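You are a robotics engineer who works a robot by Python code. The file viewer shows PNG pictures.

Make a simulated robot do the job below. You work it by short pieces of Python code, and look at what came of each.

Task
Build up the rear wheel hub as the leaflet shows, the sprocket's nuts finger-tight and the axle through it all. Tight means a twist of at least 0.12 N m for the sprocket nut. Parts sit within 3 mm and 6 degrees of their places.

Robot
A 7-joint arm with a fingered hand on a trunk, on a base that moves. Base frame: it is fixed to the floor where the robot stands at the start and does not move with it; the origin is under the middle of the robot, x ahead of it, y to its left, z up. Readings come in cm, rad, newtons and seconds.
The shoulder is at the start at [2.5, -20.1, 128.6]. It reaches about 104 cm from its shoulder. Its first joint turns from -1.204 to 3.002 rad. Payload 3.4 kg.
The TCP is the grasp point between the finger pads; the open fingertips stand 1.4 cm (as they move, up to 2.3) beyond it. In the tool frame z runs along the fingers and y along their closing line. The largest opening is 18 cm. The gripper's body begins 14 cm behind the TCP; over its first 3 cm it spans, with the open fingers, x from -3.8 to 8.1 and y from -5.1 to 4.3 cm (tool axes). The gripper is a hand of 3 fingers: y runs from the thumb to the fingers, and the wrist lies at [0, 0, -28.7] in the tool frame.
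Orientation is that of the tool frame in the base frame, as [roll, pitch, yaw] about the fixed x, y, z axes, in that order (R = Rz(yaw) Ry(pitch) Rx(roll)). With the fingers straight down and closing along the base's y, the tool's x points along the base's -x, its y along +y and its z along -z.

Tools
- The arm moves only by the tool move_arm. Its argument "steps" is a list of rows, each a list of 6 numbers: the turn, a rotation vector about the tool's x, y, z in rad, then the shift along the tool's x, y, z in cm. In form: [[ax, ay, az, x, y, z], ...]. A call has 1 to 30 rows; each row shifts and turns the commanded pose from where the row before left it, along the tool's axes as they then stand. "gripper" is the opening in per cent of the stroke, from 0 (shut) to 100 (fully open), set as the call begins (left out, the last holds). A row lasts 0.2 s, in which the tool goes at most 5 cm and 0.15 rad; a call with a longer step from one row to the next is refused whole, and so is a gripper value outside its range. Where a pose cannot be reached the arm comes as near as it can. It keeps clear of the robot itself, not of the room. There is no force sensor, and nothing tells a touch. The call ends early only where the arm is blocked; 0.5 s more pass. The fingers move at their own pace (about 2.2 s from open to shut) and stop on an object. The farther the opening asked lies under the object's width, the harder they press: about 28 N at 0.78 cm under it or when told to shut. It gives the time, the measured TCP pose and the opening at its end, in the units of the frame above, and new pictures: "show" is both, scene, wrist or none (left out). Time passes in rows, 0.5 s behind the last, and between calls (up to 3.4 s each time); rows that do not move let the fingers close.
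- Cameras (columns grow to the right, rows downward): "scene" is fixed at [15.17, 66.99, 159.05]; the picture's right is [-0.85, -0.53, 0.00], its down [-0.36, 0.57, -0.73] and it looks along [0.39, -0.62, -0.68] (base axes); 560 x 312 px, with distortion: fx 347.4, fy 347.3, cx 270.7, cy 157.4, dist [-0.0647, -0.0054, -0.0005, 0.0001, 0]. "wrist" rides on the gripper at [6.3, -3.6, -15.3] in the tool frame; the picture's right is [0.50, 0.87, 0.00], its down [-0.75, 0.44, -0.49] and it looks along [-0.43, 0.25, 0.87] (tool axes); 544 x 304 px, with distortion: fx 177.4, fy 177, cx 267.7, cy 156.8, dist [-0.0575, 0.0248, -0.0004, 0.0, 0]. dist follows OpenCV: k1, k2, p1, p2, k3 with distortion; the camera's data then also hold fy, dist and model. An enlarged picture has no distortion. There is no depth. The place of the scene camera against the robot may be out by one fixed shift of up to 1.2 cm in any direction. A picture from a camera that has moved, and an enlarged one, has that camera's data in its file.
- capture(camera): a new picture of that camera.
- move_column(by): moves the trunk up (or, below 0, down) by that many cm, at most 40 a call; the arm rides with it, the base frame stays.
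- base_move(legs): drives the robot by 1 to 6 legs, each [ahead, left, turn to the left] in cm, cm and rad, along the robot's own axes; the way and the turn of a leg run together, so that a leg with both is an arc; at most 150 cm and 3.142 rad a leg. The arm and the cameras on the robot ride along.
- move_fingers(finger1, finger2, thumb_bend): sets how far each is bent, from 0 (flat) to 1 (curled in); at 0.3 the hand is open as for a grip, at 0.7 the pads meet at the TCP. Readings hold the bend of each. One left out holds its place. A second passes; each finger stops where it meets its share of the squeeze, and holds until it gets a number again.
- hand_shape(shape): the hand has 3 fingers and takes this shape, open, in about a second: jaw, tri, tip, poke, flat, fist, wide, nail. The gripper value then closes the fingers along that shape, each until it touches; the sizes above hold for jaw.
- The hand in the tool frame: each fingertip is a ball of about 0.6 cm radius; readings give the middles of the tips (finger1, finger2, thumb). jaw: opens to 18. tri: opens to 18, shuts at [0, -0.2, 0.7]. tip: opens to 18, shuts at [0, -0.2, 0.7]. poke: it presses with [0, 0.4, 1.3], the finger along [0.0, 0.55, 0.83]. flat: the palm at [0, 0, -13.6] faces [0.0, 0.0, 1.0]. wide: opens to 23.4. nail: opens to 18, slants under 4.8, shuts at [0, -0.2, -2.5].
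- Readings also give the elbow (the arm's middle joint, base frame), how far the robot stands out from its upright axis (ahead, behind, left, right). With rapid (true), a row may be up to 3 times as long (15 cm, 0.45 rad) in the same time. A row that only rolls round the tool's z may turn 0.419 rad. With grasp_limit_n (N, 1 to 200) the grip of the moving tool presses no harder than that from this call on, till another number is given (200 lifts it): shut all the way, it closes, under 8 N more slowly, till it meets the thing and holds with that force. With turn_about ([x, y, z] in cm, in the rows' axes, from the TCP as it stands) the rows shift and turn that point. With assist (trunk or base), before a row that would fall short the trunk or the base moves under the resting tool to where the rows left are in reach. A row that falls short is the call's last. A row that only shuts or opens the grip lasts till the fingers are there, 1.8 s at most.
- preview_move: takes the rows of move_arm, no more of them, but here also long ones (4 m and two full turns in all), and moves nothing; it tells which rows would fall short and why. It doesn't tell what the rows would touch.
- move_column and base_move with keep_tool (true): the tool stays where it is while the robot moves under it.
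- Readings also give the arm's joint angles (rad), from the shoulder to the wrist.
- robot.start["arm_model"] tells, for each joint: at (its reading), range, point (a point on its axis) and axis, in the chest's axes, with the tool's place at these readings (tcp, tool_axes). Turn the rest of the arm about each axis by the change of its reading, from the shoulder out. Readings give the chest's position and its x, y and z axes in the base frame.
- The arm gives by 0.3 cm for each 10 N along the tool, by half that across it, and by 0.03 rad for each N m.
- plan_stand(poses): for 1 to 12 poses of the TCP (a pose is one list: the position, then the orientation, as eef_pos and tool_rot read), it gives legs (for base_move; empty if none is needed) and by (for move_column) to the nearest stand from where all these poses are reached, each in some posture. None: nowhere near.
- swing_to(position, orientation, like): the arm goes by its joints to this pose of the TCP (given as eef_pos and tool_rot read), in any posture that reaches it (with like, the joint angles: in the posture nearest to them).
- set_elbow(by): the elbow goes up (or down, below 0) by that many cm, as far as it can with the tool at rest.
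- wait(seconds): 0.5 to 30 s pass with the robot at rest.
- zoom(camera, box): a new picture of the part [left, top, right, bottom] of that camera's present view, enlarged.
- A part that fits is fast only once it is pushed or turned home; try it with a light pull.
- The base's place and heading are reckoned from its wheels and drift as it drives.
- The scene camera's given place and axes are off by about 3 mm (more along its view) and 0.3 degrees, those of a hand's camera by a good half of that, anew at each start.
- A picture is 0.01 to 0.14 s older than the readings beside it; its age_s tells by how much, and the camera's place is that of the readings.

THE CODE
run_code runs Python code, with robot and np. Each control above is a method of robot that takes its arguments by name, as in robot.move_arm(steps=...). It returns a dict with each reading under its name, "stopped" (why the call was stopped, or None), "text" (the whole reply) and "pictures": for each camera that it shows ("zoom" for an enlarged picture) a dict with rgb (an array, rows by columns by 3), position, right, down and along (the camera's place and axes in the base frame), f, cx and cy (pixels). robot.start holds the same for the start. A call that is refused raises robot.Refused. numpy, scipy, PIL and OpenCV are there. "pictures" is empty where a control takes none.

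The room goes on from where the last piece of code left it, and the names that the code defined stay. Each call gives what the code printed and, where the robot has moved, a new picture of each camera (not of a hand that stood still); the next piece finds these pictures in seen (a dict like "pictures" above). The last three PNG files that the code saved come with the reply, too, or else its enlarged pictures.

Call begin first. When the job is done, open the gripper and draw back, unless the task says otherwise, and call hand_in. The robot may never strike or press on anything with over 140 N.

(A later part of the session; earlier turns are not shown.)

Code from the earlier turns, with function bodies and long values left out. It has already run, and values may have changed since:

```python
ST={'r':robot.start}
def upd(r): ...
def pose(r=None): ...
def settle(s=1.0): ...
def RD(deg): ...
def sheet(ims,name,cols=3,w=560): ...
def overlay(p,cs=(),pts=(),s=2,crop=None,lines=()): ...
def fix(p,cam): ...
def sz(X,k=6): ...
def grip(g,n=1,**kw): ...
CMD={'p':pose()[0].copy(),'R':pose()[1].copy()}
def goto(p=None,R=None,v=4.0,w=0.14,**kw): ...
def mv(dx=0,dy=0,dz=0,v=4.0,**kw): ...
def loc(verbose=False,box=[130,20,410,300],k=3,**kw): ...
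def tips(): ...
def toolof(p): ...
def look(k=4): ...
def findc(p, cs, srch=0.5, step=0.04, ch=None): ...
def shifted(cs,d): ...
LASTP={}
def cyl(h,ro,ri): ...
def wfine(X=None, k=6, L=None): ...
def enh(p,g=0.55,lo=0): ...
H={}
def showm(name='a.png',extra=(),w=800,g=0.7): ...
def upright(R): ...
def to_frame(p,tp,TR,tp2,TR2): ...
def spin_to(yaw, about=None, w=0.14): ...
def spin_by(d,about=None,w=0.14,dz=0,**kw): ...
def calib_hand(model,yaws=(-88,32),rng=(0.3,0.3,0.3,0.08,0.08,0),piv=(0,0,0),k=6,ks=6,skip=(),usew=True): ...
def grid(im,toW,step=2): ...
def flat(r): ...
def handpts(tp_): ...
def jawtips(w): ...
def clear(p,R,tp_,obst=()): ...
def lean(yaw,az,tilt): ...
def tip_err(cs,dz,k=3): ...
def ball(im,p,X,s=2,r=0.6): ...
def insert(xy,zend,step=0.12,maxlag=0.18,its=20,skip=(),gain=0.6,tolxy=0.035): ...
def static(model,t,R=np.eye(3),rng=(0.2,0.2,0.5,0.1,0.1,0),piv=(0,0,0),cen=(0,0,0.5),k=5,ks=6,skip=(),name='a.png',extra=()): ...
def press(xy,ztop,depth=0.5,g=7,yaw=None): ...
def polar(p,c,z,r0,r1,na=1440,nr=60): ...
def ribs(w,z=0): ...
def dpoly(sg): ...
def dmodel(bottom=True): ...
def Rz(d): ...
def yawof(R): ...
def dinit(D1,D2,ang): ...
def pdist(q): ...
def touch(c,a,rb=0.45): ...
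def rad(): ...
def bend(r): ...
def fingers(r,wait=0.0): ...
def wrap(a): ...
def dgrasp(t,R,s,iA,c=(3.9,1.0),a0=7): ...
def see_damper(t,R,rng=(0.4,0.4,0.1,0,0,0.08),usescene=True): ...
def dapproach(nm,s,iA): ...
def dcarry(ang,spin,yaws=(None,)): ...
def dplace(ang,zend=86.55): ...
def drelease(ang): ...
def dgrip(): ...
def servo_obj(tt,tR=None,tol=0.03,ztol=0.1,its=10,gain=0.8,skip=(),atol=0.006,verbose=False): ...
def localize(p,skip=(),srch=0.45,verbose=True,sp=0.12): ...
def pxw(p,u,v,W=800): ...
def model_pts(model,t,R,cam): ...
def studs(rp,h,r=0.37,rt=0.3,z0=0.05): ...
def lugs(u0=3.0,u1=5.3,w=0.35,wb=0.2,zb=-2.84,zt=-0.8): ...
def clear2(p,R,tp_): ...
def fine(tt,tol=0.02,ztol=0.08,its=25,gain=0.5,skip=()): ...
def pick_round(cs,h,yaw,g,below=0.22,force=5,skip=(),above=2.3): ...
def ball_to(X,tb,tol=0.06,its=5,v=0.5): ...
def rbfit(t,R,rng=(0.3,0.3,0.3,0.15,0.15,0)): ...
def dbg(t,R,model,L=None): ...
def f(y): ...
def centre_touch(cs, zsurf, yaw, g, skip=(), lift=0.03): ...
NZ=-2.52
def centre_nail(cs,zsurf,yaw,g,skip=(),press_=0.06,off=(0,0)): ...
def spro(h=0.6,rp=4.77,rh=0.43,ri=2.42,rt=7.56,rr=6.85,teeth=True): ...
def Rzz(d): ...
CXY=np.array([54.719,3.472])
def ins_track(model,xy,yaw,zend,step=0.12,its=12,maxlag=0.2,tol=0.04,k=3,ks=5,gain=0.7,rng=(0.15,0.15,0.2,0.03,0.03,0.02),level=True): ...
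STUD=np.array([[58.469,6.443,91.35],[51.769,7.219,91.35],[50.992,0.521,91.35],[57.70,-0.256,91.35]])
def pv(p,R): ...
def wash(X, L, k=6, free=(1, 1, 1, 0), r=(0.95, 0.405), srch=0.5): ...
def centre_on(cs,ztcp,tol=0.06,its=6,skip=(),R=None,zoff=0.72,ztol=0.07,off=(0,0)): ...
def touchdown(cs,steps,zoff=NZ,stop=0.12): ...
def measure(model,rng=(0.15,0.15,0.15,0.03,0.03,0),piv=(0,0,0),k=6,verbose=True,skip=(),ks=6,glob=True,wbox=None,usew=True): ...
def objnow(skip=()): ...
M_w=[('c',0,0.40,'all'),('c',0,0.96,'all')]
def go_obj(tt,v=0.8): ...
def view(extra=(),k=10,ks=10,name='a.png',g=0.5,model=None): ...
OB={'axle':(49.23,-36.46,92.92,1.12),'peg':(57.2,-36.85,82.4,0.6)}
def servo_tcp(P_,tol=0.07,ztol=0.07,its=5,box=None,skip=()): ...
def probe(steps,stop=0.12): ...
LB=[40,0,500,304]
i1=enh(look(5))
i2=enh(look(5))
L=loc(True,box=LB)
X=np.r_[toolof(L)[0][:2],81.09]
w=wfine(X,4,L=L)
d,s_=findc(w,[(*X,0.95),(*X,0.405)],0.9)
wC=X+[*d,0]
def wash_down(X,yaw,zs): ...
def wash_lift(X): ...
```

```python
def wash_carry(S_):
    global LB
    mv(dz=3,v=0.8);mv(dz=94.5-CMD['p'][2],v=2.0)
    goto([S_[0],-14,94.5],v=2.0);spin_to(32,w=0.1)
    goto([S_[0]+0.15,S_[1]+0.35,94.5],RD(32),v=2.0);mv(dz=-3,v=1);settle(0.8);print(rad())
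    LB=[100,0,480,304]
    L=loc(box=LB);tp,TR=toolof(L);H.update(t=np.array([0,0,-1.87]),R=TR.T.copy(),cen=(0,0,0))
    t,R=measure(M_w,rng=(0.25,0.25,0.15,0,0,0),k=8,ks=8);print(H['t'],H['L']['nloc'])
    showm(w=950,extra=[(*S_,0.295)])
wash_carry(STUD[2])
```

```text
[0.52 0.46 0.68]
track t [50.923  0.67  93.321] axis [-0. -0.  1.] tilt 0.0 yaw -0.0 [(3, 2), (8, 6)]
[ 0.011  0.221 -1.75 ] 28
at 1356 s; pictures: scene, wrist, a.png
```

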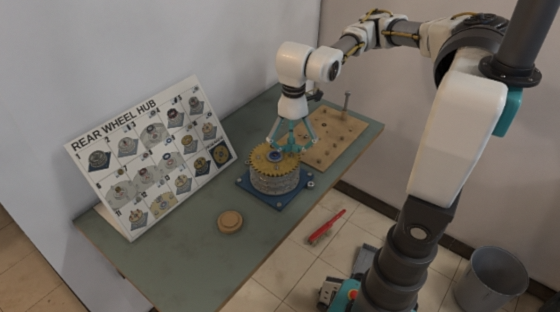

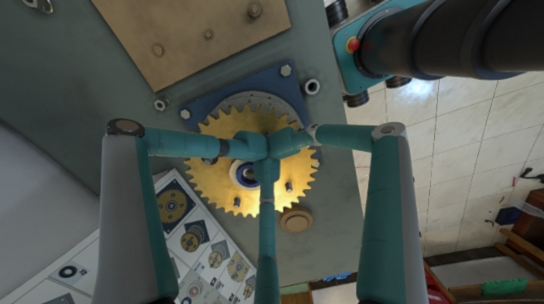

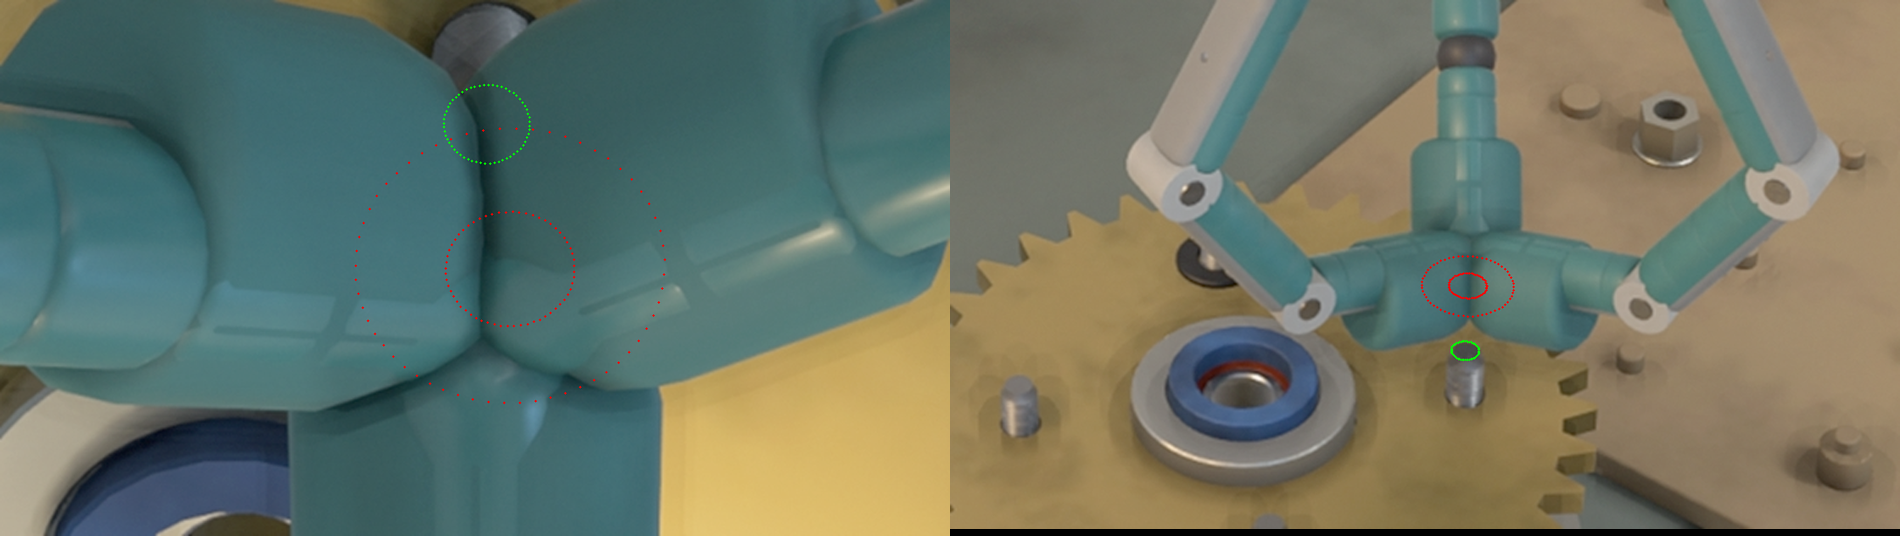

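```python
s=sz((53,-22,81),4);sheet([s],'a.png',1,1500);print(ST['r']['joint angles'])
```

```text
[1.204, 0.742, -1.45, 2.393, 1.278, -1.682, -0.513]
at 1356 s; pictures: a.png
```

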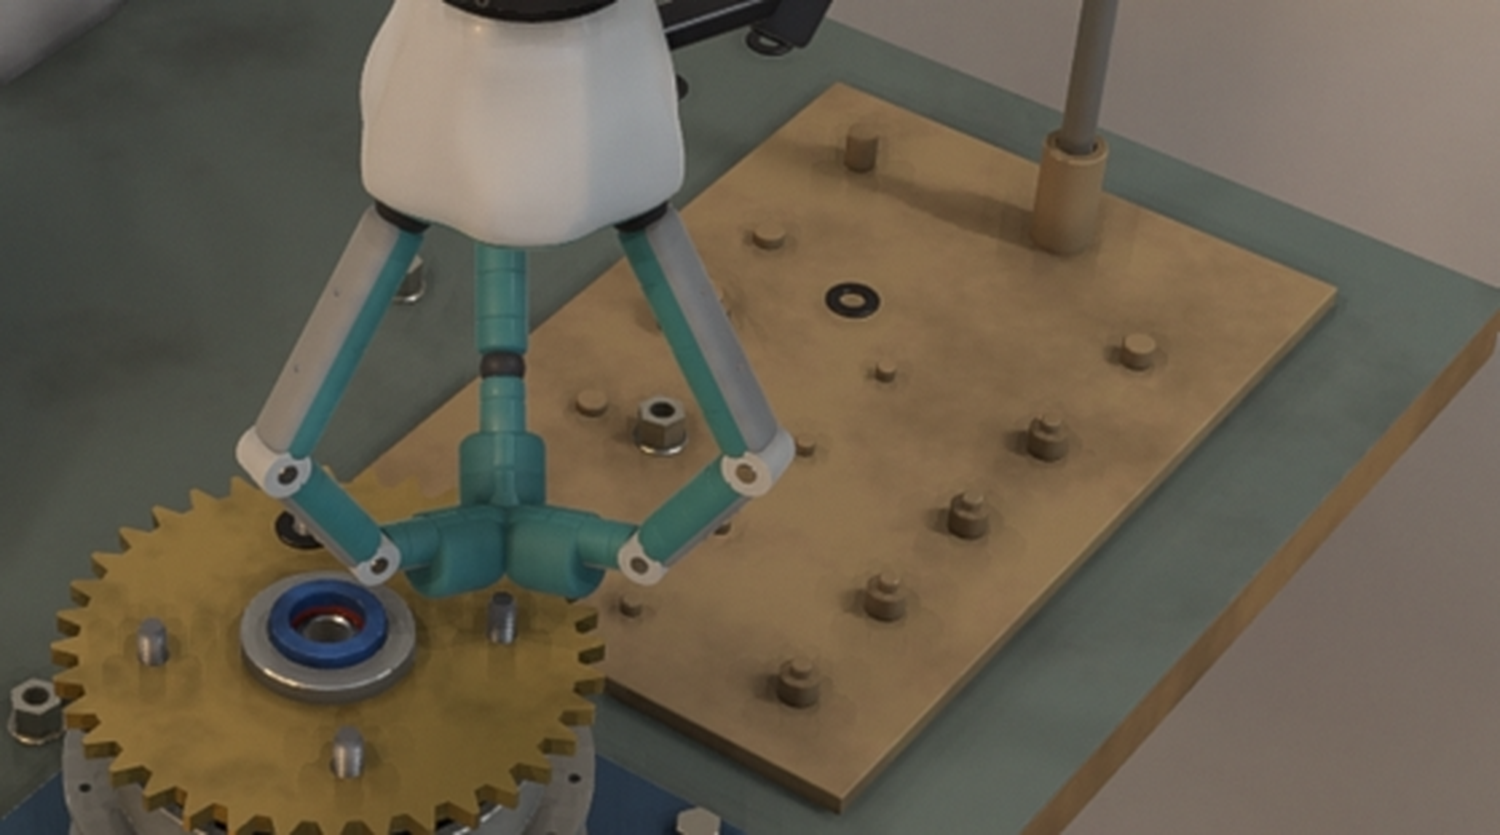

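```python
X=np.array([53.4,-30,81.09]);s=sz(X,8);d,s_=findc(s,[(*X,0.95),(*X,0.405)],1.5,step=0.05);wC=X+[*d,0];print(wC,s_)
mv(dz=3,v=2);grip(16);goto([52,-14,94.5],v=3);spin_to(-94);goto([*wC[:2],94.5],RD(-94),v=3)
print(clear(np.r_[wC[:2],79.2],RD(-94),tips(),OB))
LB=[40,0,500,304]
cs=wash_down(wC,-94,80.92)
sheet([enh(look(6)),enh(sz(wC+[0,0,1],10))],'a.png',2,900)
```

```text
[ 53.8   -29.269  81.09 ] 3.814088454368952
{'wall': 25.5, 'leaf': 26.45, 'table': 0.86, 'axle': 2.54, 'peg': 2.78, 'big': 0.87}
  centre 1 err [ 0.016  0.083 -0.001] score 3.46 n 4 at [ 53.815 -29.279] zax [-0.007 -0.003]
  centre 1 err [-0.018  0.011 -0.03 ] score 2.84 n 4 at [ 53.82  -29.284] zax [-0.008 -0.004]
  centre 1 err [-0.009  0.037 -0.014] score 3.05 n 4 at [ 53.835 -29.294] zax [-0.005 -0.004]
  td z 79.379 lag 0.05 read 79.13 exy [-0.047  0.042] tipz [-2.51 -2.41 -2.4 ] n 4
  td z 79.244 lag 0.01 read 79.11 exy [-0.024 -0.018] tipz [-2.49 -2.41 -2.45] n 5
  td z 79.218 lag 0.09 read 79.06 exy [-0.02  -0.027] tipz [-2.47 -2.41 -2.45] n 4
  td z 79.196 lag 0.16 read 79.06 exy [-0.022 -0.012] tipz [-2.47 -2.41 -2.45] n 4
  td z 79.195 lag 0.26 read 79.06 exy [-0.032  0.002] tipz [-2.34 -2.41 -2.45] n 4
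at 1379 s; pictures: scene, wrist, a.png
```

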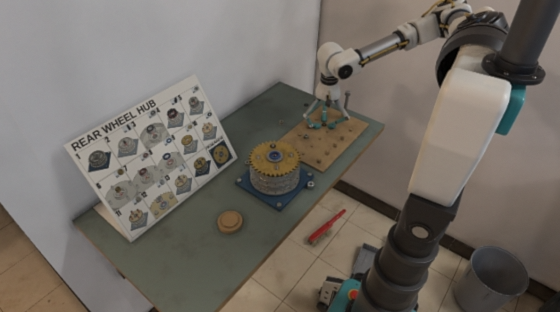

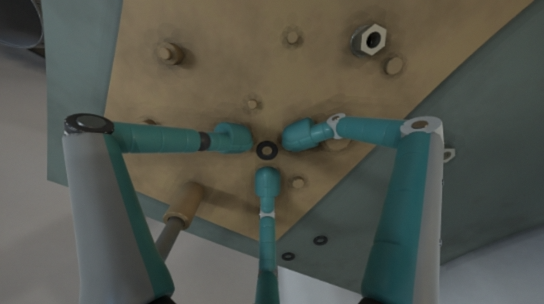

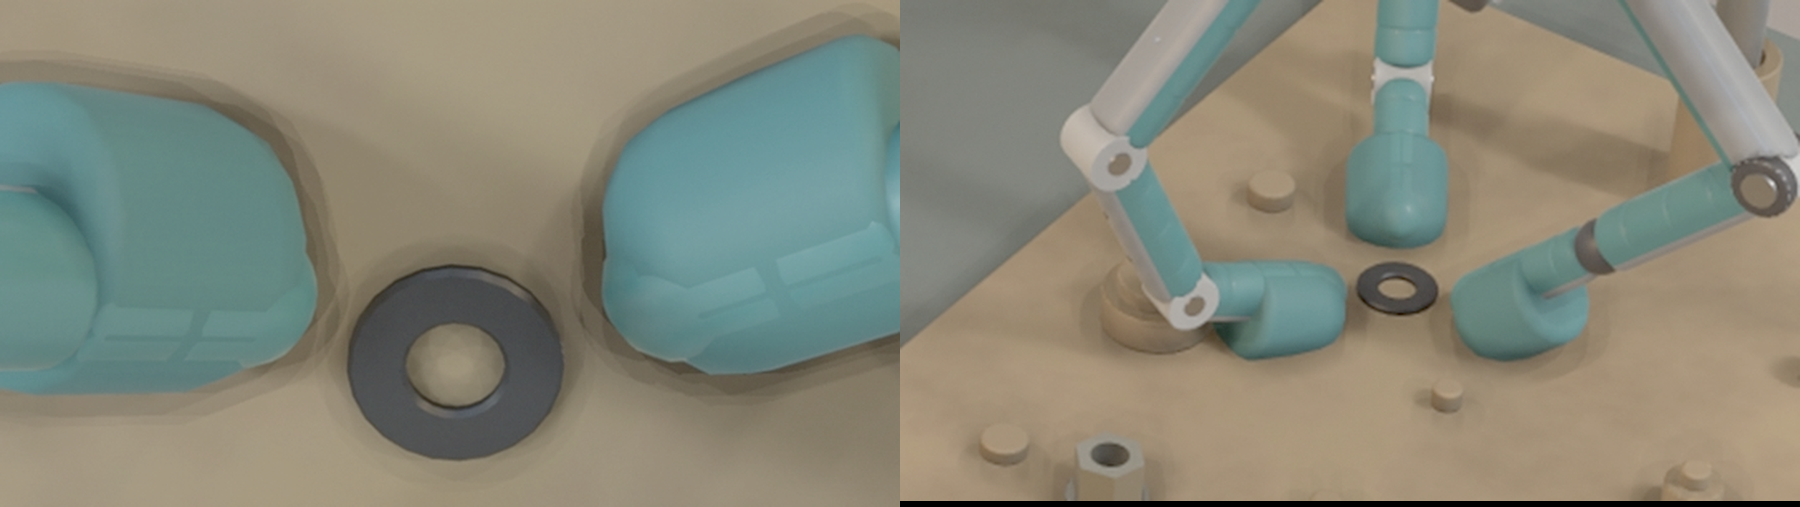

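```python
def close_look():
    return fix(robot.zoom(camera='wrist',box=[237,133,297,167])['pictures']['zoom'],'wrist')
r=grip(0,grasp_limit_n=5);settle(0.8);print(rad(),tips()[:,2],ST['r']['width']);ims=[close_look()]
mv(dz=1.0,v=0.8);settle(0.5);print(rad(),tips()[:,2],ST['r']['width']);ims.append(close_look());sc=[sz(wC+[0,0,0.6],14)]
settle(4);ims.append(close_look());print(rad(),tips()[:,2])
settle(5);ims.append(close_look());print(rad(),tips()[:,2]);sc.append(sz(wC+[0,0,0.6],14))
sheet([enh(i) for i in ims+sc],'a.png',2,800)
```

```text
[1.39 1.18 1.2 ] [-2.49 -2.53 -2.62] 1.4
[1.25 1.18 1.2 ] [-2.49 -2.55 -2.62] 1.27
[1.34 1.04 1.2 ] [-2.46 -2.47 -2.62]
[1.36 1.03 1.13] [-2.51 -2.43 -2.57]
at 1391 s; pictures: scene, wrist, a.png
```

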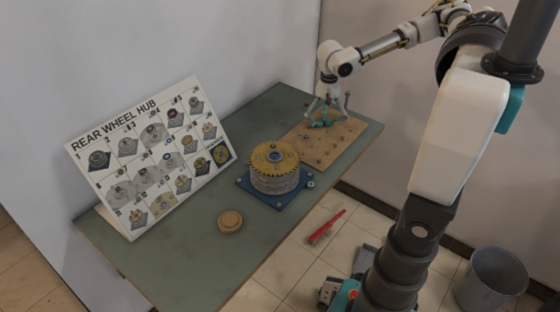

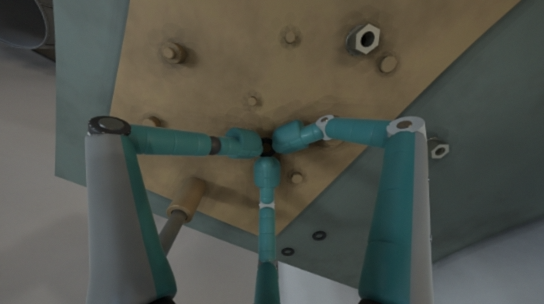

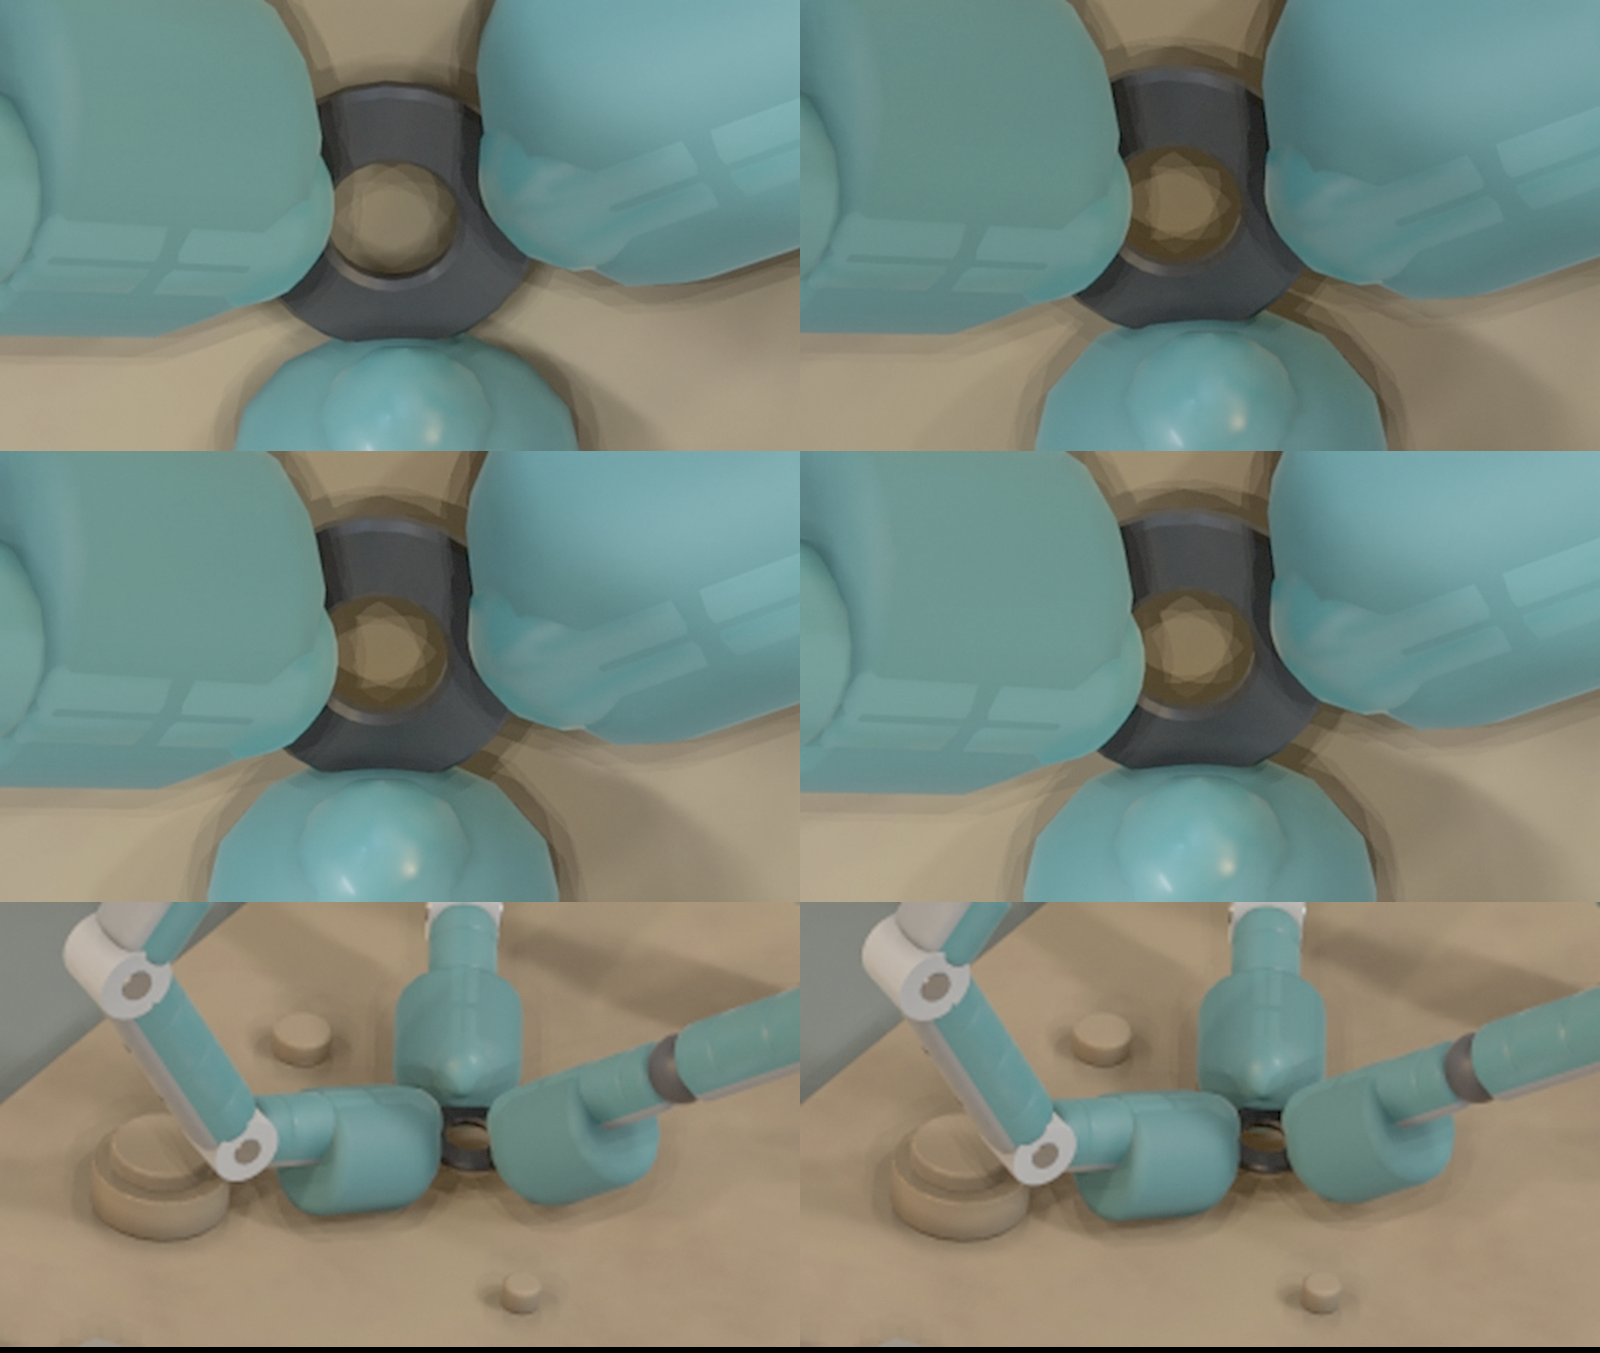

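```python
ims=[]
for i in range(4):
    mv(dz=0.8,v=0.8);mv(dz=-0.8,v=0.8);settle(2);print(rad(),rad().mean().round(3),tips()[:,2],ST['r']['width']);ims.append(close_look())
    if rad().mean()<0.9: break
ims.append(sz(wC+[0,0,0.6],14))
sheet([enh(i) for i in ims],'a.png',2,800)
```

```text
[0.48 0.5  0.53] 0.503 [-2.48 -2.37 -2.48] 0.01
at 1395 s; pictures: scene, wrist, a.png
```

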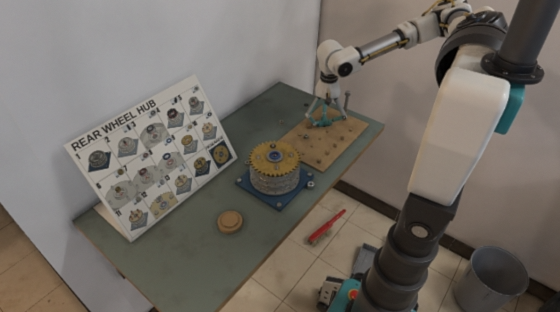

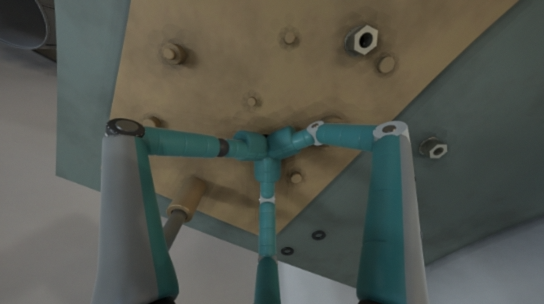

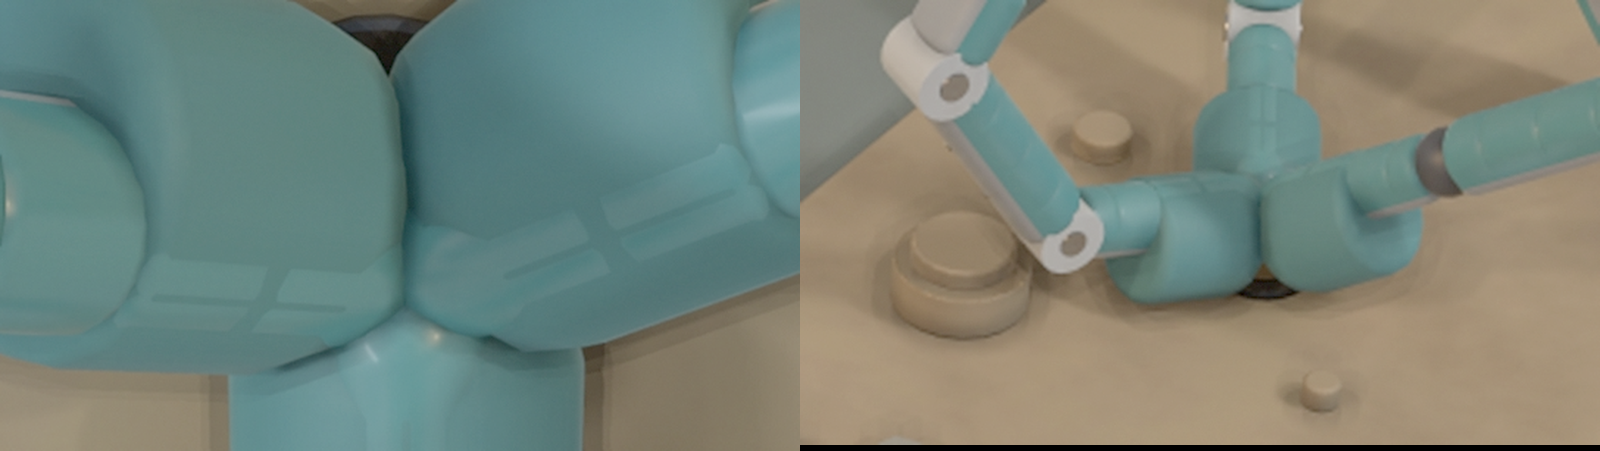

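```python
grip(16);settle(0.6);mv(dz=3,v=1.5);mv(dz=96.5-CMD['p'][2],v=3);upd(robot.hand_shape(shape='tri'));grip(12,grasp_limit_n=3);settle(1.8)
s=sz(wC,8);d,s_=findc(s,[(*wC,0.95),(*wC,0.405)],1.0,step=0.05);wC=wC+[*d,0];print(wC,s_)
def wash_down_tri(X,yaw,zs,stop=0.14):
    cs=[(*X,0.95),(*X,0.405)];z=zs+1.40
    goto(np.r_[X[:2],CMD['p'][2]],RD(yaw),v=3);goto(np.r_[X[:2],z+4],v=2.5);cs=centre_on(cs,z+4,0.2,2,ztol=0.3)
    mv(dz=-2.7,v=1.5);cs=centre_on(cs,z+1.3,0.1,3,ztol=0.12);mv(dz=-0.95,v=0.5);cs=centre_on(cs,z+0.3,0.05,8,ztol=0.06)
    L=loc(box=LB);n=0
    for dz in [0.2,0.1,0.1,0.1,0.1,0.1,0.1]:
        z0=toolof(L)[0][2];mv(dz=-dz,v=0.2);settle(0.5);L=loc(box=LB);tp,TR=toolof(L);w=wfine(cs[0][:3],5,L=L);d,s=findc(w,cs,0.4)
        n=n+1 if (z0-tp[2]<0.04 and tp[2]<z+0.1) else 0
        print('  td z %.3f (contact %.2f)'%(tp[2],z),'read %.2f'%pose()[0][2],'exy',np.array(cs[0][:2])+d-(tp+TR[:,2]*0.72)[:2],'tipz',tips()[:,2],'n',L['nloc'],n)
        if n>=2: break
    LASTP.update(L=L,p=w,cs=shifted(cs,d));return LASTP['cs']
cs=wash_down_tri(wC,-94,80.92)
def close_look():
    return fix(robot.zoom(camera='wrist',box=[237,118,297,152])['pictures']['zoom'],'wrist')
ims=[close_look()]
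r=grip(0,grasp_limit_n=3);settle(0.8);print(rad(),tips()[:,2],ST['r']['width']);ims.append(close_look())
mv(dz=1.0,v=0.8);settle(0.5);print(rad(),tips()[:,2],ST['r']['width']);ims.append(close_look());sc=[sz(wC+[0,0,0.6],14)]
settle(6);ims.append(close_look());print(rad(),tips()[:,2]);sc.append(sz(wC+[0,0,0.6],14))
sheet([enh(i) for i in ims+sc],'a.png',2,800)
```

```text
[ 53.656 -29.062  81.09 ] 2.8347648671792562
  centre 1 err [ 0.068  0.001 -0.014] score 3.43 n 5 at [ 53.686 -29.072] zax [-0.006 -0.004]
  centre 1 err [ 0.025 -0.003 -0.037] score 2.82 n 5 at [ 53.686 -29.077] zax [-0.006 -0.003]
  centre 0 err [ 0.029 -0.015  0.059] score 2.80 n 4 at [ 53.691 -29.057] zax [-0.005 -0.004]
  td z 82.471 (contact 82.32) read 82.29 exy [-0.011 -0.013] tipz [0.74 0.75 0.68] n 4 0
  td z 82.439 (contact 82.32) read 82.26 exy [-0.019 -0.048] tipz [0.71 0.75 0.68] n 4 0
  td z 82.359 (contact 82.32) read 82.21 exy [0.017 0.009] tipz [0.52 0.65 0.68] n 4 0
  td z 82.386 (contact 82.32) read 82.24 exy [ 0.039 -0.082] tipz [0.66 0.7  0.85] n 4 1
  td z 82.385 (contact 82.32) read 82.24 exy [ 0.025 -0.095] tipz [0.68 0.71 0.86] n 4 2
[1.07 1.27 0.64] [0.63 0.8  0.74] 0.34
[1.1  1.27 0.64] [0.87 0.8  0.74] 0.3
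[1.1  1.27 0.64] [0.87 0.8  0.74]
at 1428 s; pictures: scene, wrist, a.png
```

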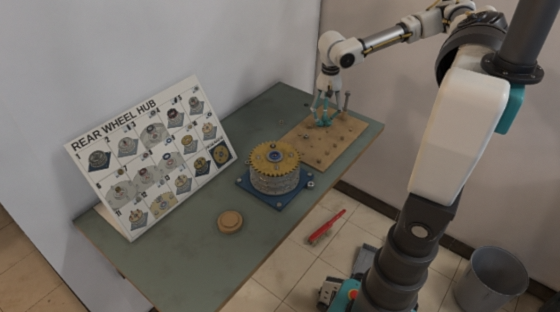

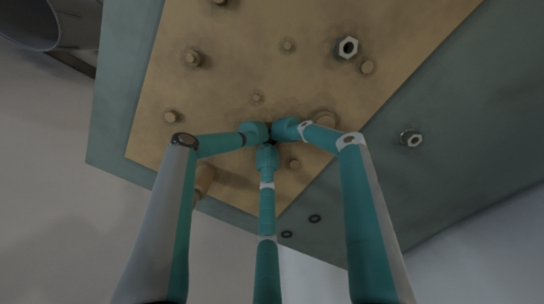

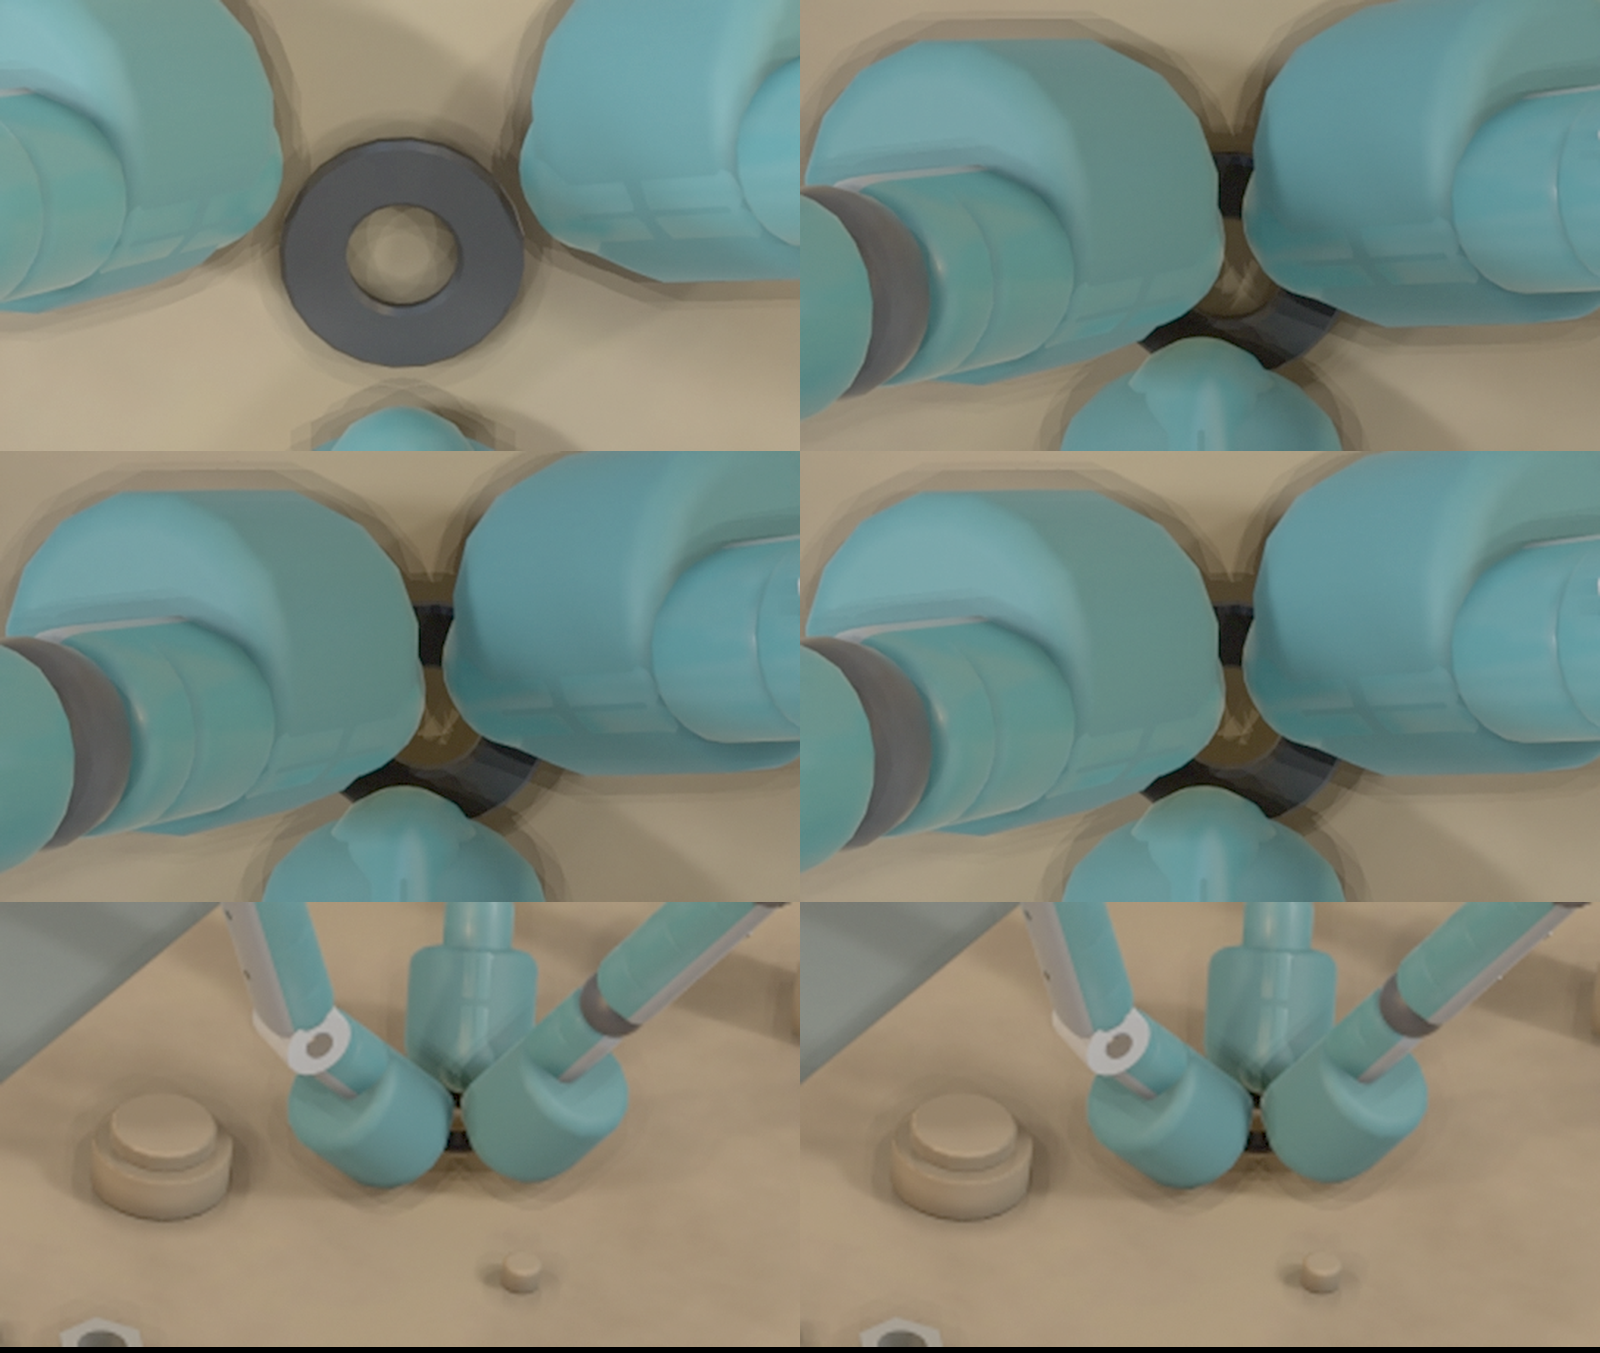

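```python
ims=[close_look()]
for i in range(4):
    mv(dz=0.8,v=0.8);mv(dz=-0.8,v=0.8);settle(4);print(rad(),rad().mean().round(3),tips()[:,2],ST['r']['width'])
    if rad().mean()<0.75: break
ims.append(close_look())
sheet([enh(i) for i in ims],'a.png',2,900)
```

```text
[1.1  1.27 0.64] 1.003 [0.87 0.8  0.74] 0.3
[1.1  1.27 0.64] 1.003 [0.87 0.8  0.74] 0.3
[1.1  1.27 0.54] 0.97 [0.87 0.8  0.67] 0.3
[1.1  1.27 0.54] 0.97 [0.87 0.8  0.67] 0.3
at 1449 s; pictures: scene, wrist, a.png
```

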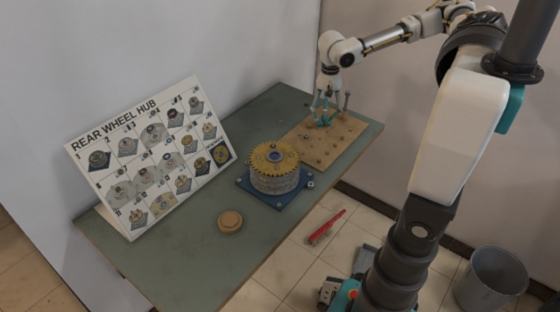

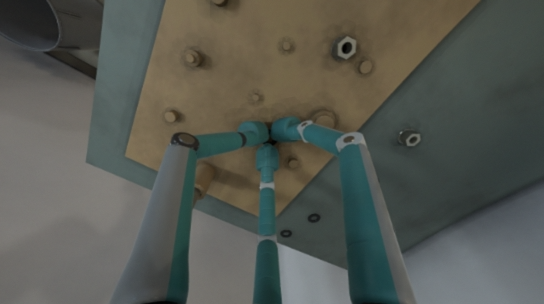

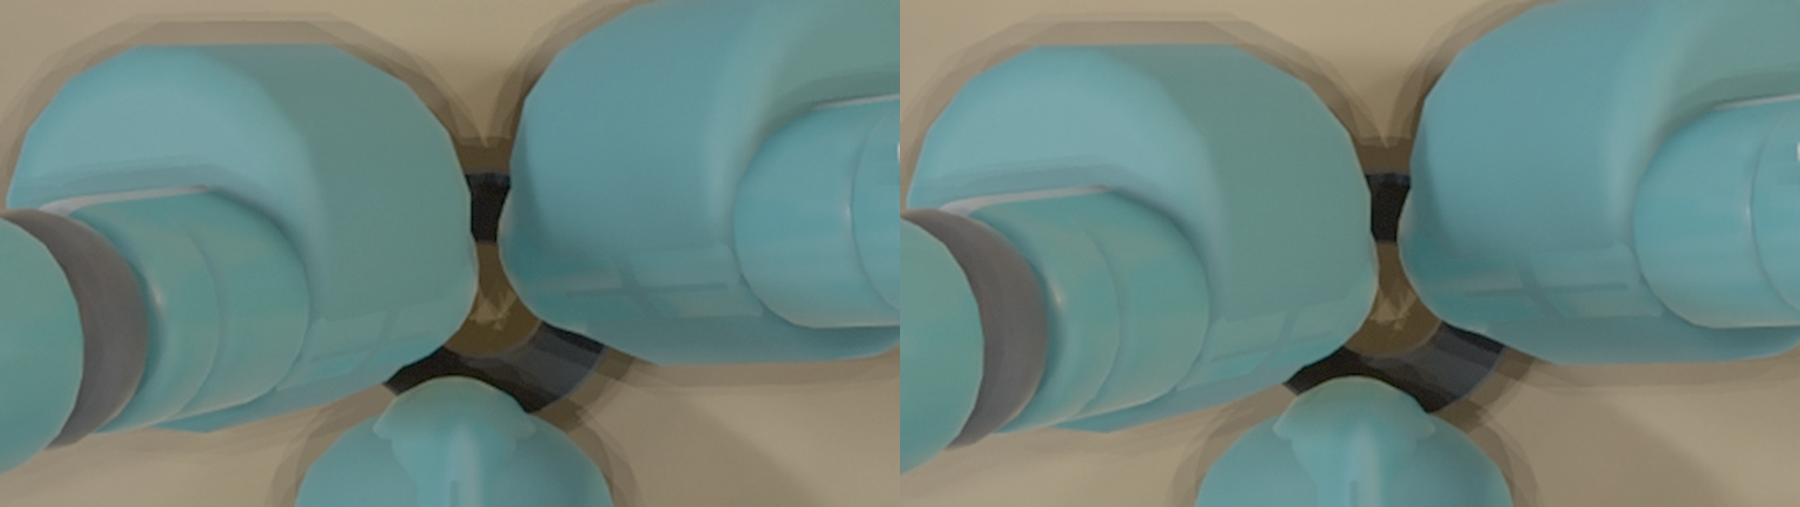

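```python
def wash_carry(S_,via=True):
    global LB
    mv(dz=3,v=0.8);mv(dz=97-CMD['p'][2],v=2.0);print(rad())
    goto([S_[0]+2,-14,97],v=2.0);spin_to(32,w=0.1);print(rad())
    goto([S_[0]+0.15,S_[1]+0.35,97],RD(32),v=2.0);mv(dz=-2.2,v=1);settle(0.8);print(rad())
    LB=[100,0,480,304]
    L=loc(box=LB);tp,TR=toolof(L);H.update(t=np.r_[tips()[:,:2].mean(0)*1.6,1.31],R=TR.T.copy(),cen=(0,0,0));print('guess',H['t'])
    t,R=measure(M_w,rng=(0.25,0.25,0.12,0,0,0),k=8,ks=8);print(H['t'],H['L']['nloc'])
    showm(w=950,extra=[(*S_,0.295)])
wash_carry(STUD[2])
```

```text
[1.1  1.27 0.54]
[1.1  1.27 0.54]
[1.1  1.27 0.54]
guess [-0.08  0.32  1.31]
track t [51.016  0.872 93.47 ] axis [-0. -0.  1.] tilt 0.0 yaw -0.0 [(27, 22), (49, 41)]
[-0.09   0.308  1.407] 25
at 1463 s; pictures: scene, wrist, a.png
```

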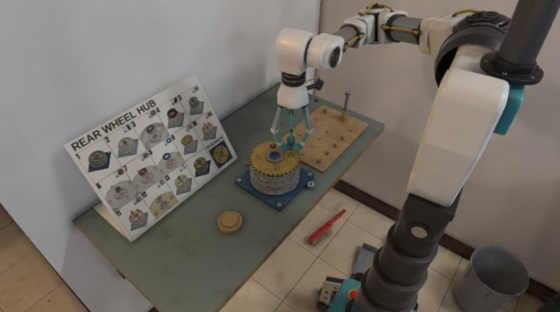

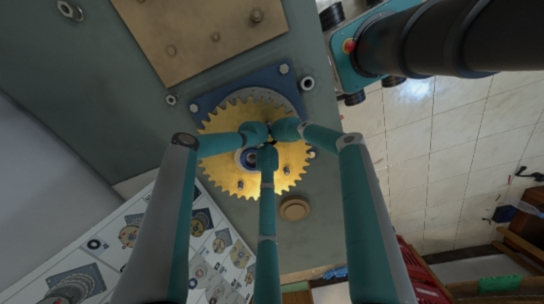

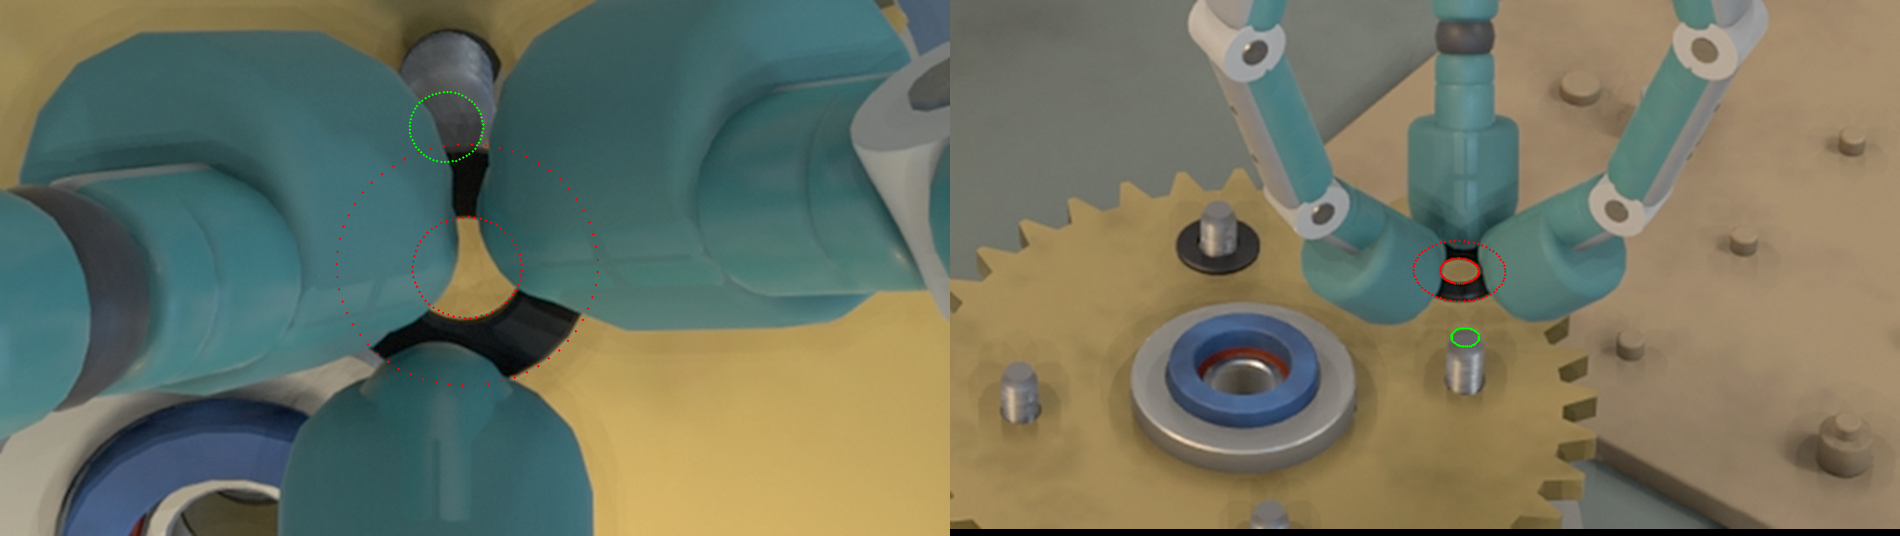

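```python
M_w=[('c',0,0.40,'all',90),('c',0,0.935,'all',120)]
t,R=measure(M_w,rng=(0.1,0.1,0.1,0,0,0),k=8,ks=8,glob=False);print(H['t'])
def wash_insert(S_,zend=91.05):
    go_obj([*S_[:2],91.9]);fine([*S_[:2],91.58],tol=0.022,ztol=0.07,gain=0.6)
    ims=view([(*S_,0.295)],name=None)
    ok=insert(S_[:2],zend,step=0.12,its=12);print(ok,rad(),tips()[:,2])
    ims+=view([(*S_,0.295)],name=None);sheet(ims,'a.png',2,900)
wash_insert(STUD[2])
```

```text
track t [51.008  0.874 93.468] axis [-0. -0.  1.] tilt 0.0 yaw -0.0 [(45, 41), (77, 47)]
[-0.084  0.314  1.409]
  fine 17 [-0.01  -0.012  0.026]
  obj [51.002  0.533 91.554]
  ins 0 obj [51.002  0.533 91.554] exy [-0.01  -0.012] lag 0.00
  ins 1 obj [50.978  0.447 91.477] exy [0.014 0.074] lag 0.04
  ins 2 obj [50.959  0.526 91.461] exy [ 0.033 -0.005] lag 0.03
  ins 3 obj [50.961  0.588 91.357] exy [ 0.031 -0.067] lag 0.04
  ins 4 obj [50.98   0.509 91.349] exy [0.012 0.012] lag 0.03
  ins 5 obj [51.007  0.503 91.274] exy [-0.015  0.018] lag 0.08
  ins 6 obj [51.019  0.545 91.068] exy [-0.027 -0.024] lag -0.01
True [1.05 1.1  0.54] [0.75 0.85 0.67]
  obj [51.018  0.545 91.067]
at 1488 s; pictures: scene, wrist, a.png
```

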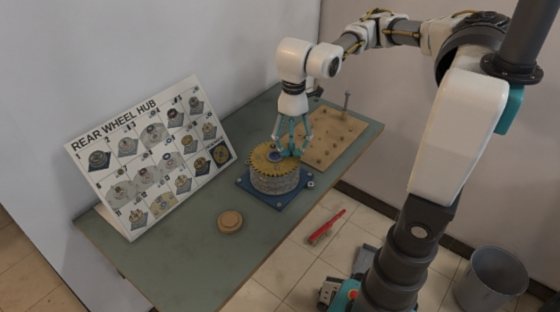

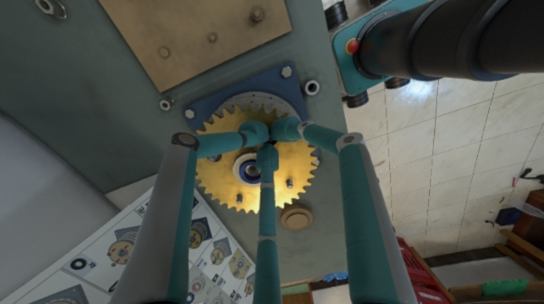

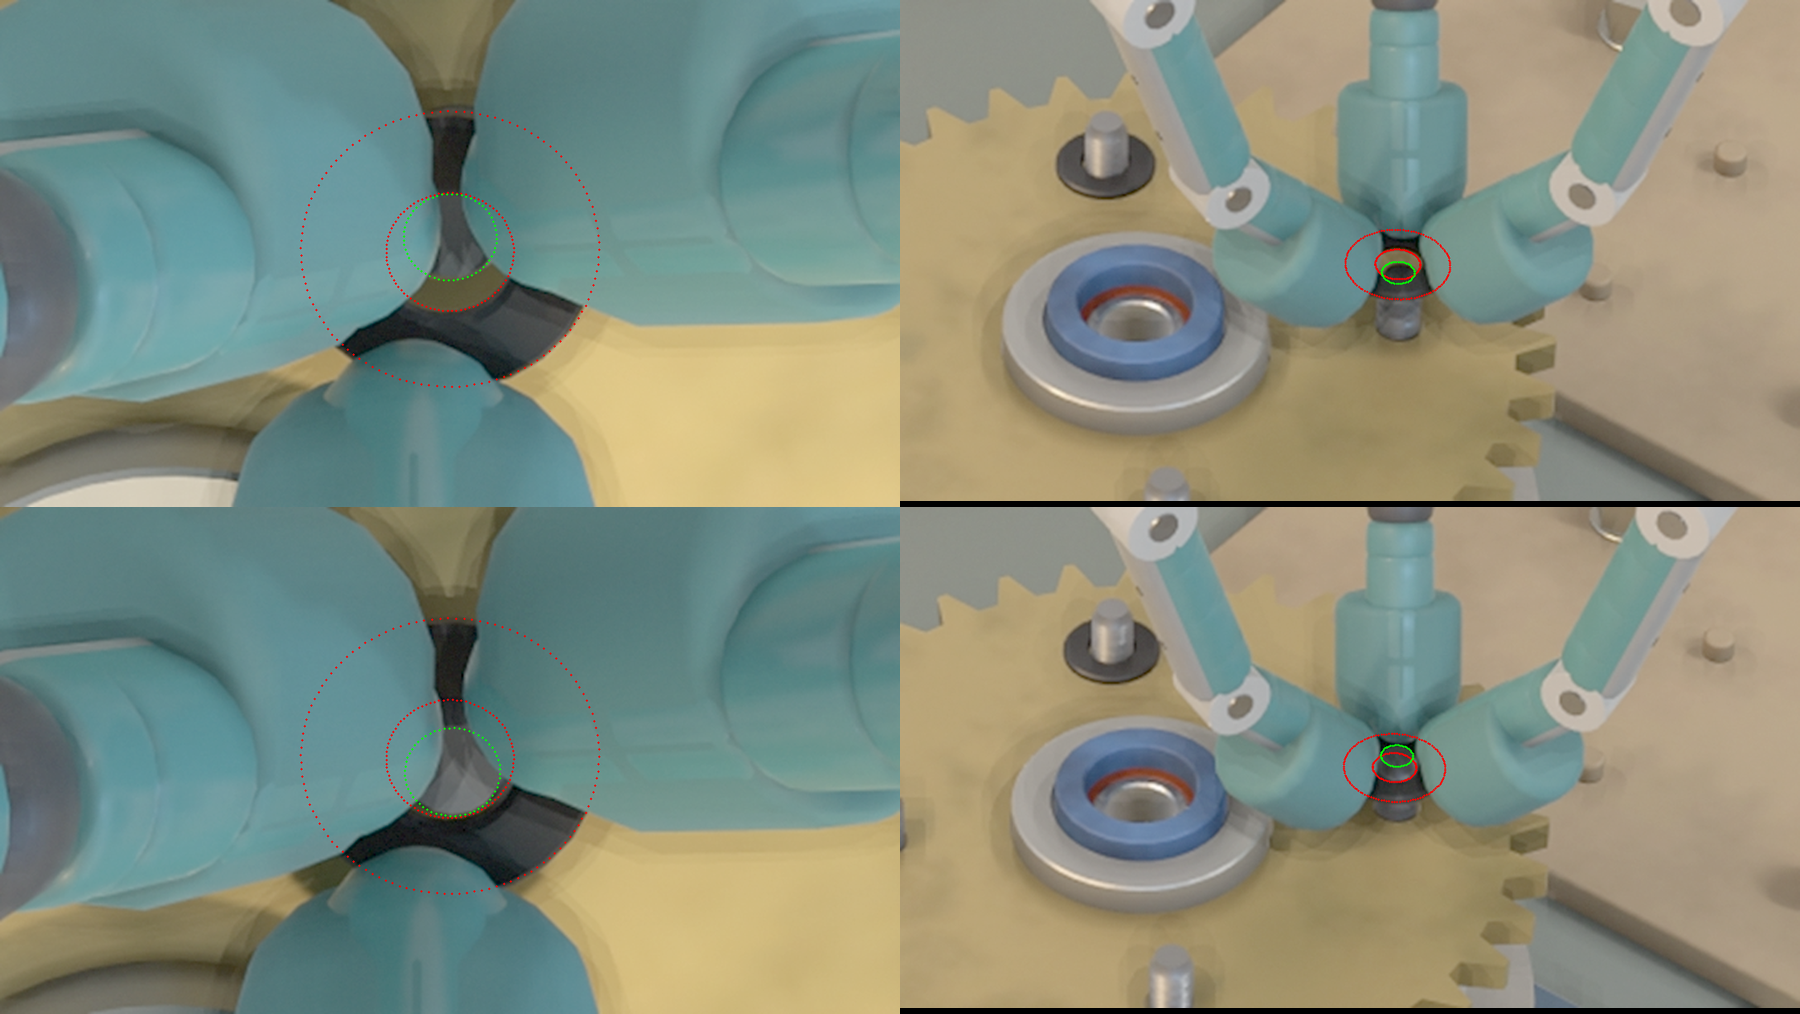

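```python
def wash_release(S_):
    t,R=objnow();e=S_[:2]-t[:2];mv(0.6*e[0],0.6*e[1],90.65-t[2],v=0.2);settle(0.5);print(objnow()[0],rad());grip(9);settle(1.0);mv(dz=2.5,v=1.0);grip(16);settle(0.6)
    L=loc(box=LB);X=np.r_[S_[:2],90.25];w=wfine(X,7,L=L);s=sz(np.r_[CXY,90.5],7)
    sheet([overlay(enh(p,0.7),[(*S_[:2],90.23,0.94),(*S_,0.295)]) for p in (w,s)],'a.png',2,950)
wash_release(STUD[2])
```

```text
[50.97   0.521 90.772] [1.05 1.1  0.54]
at 1494 s; pictures: scene, wrist, a.png
```

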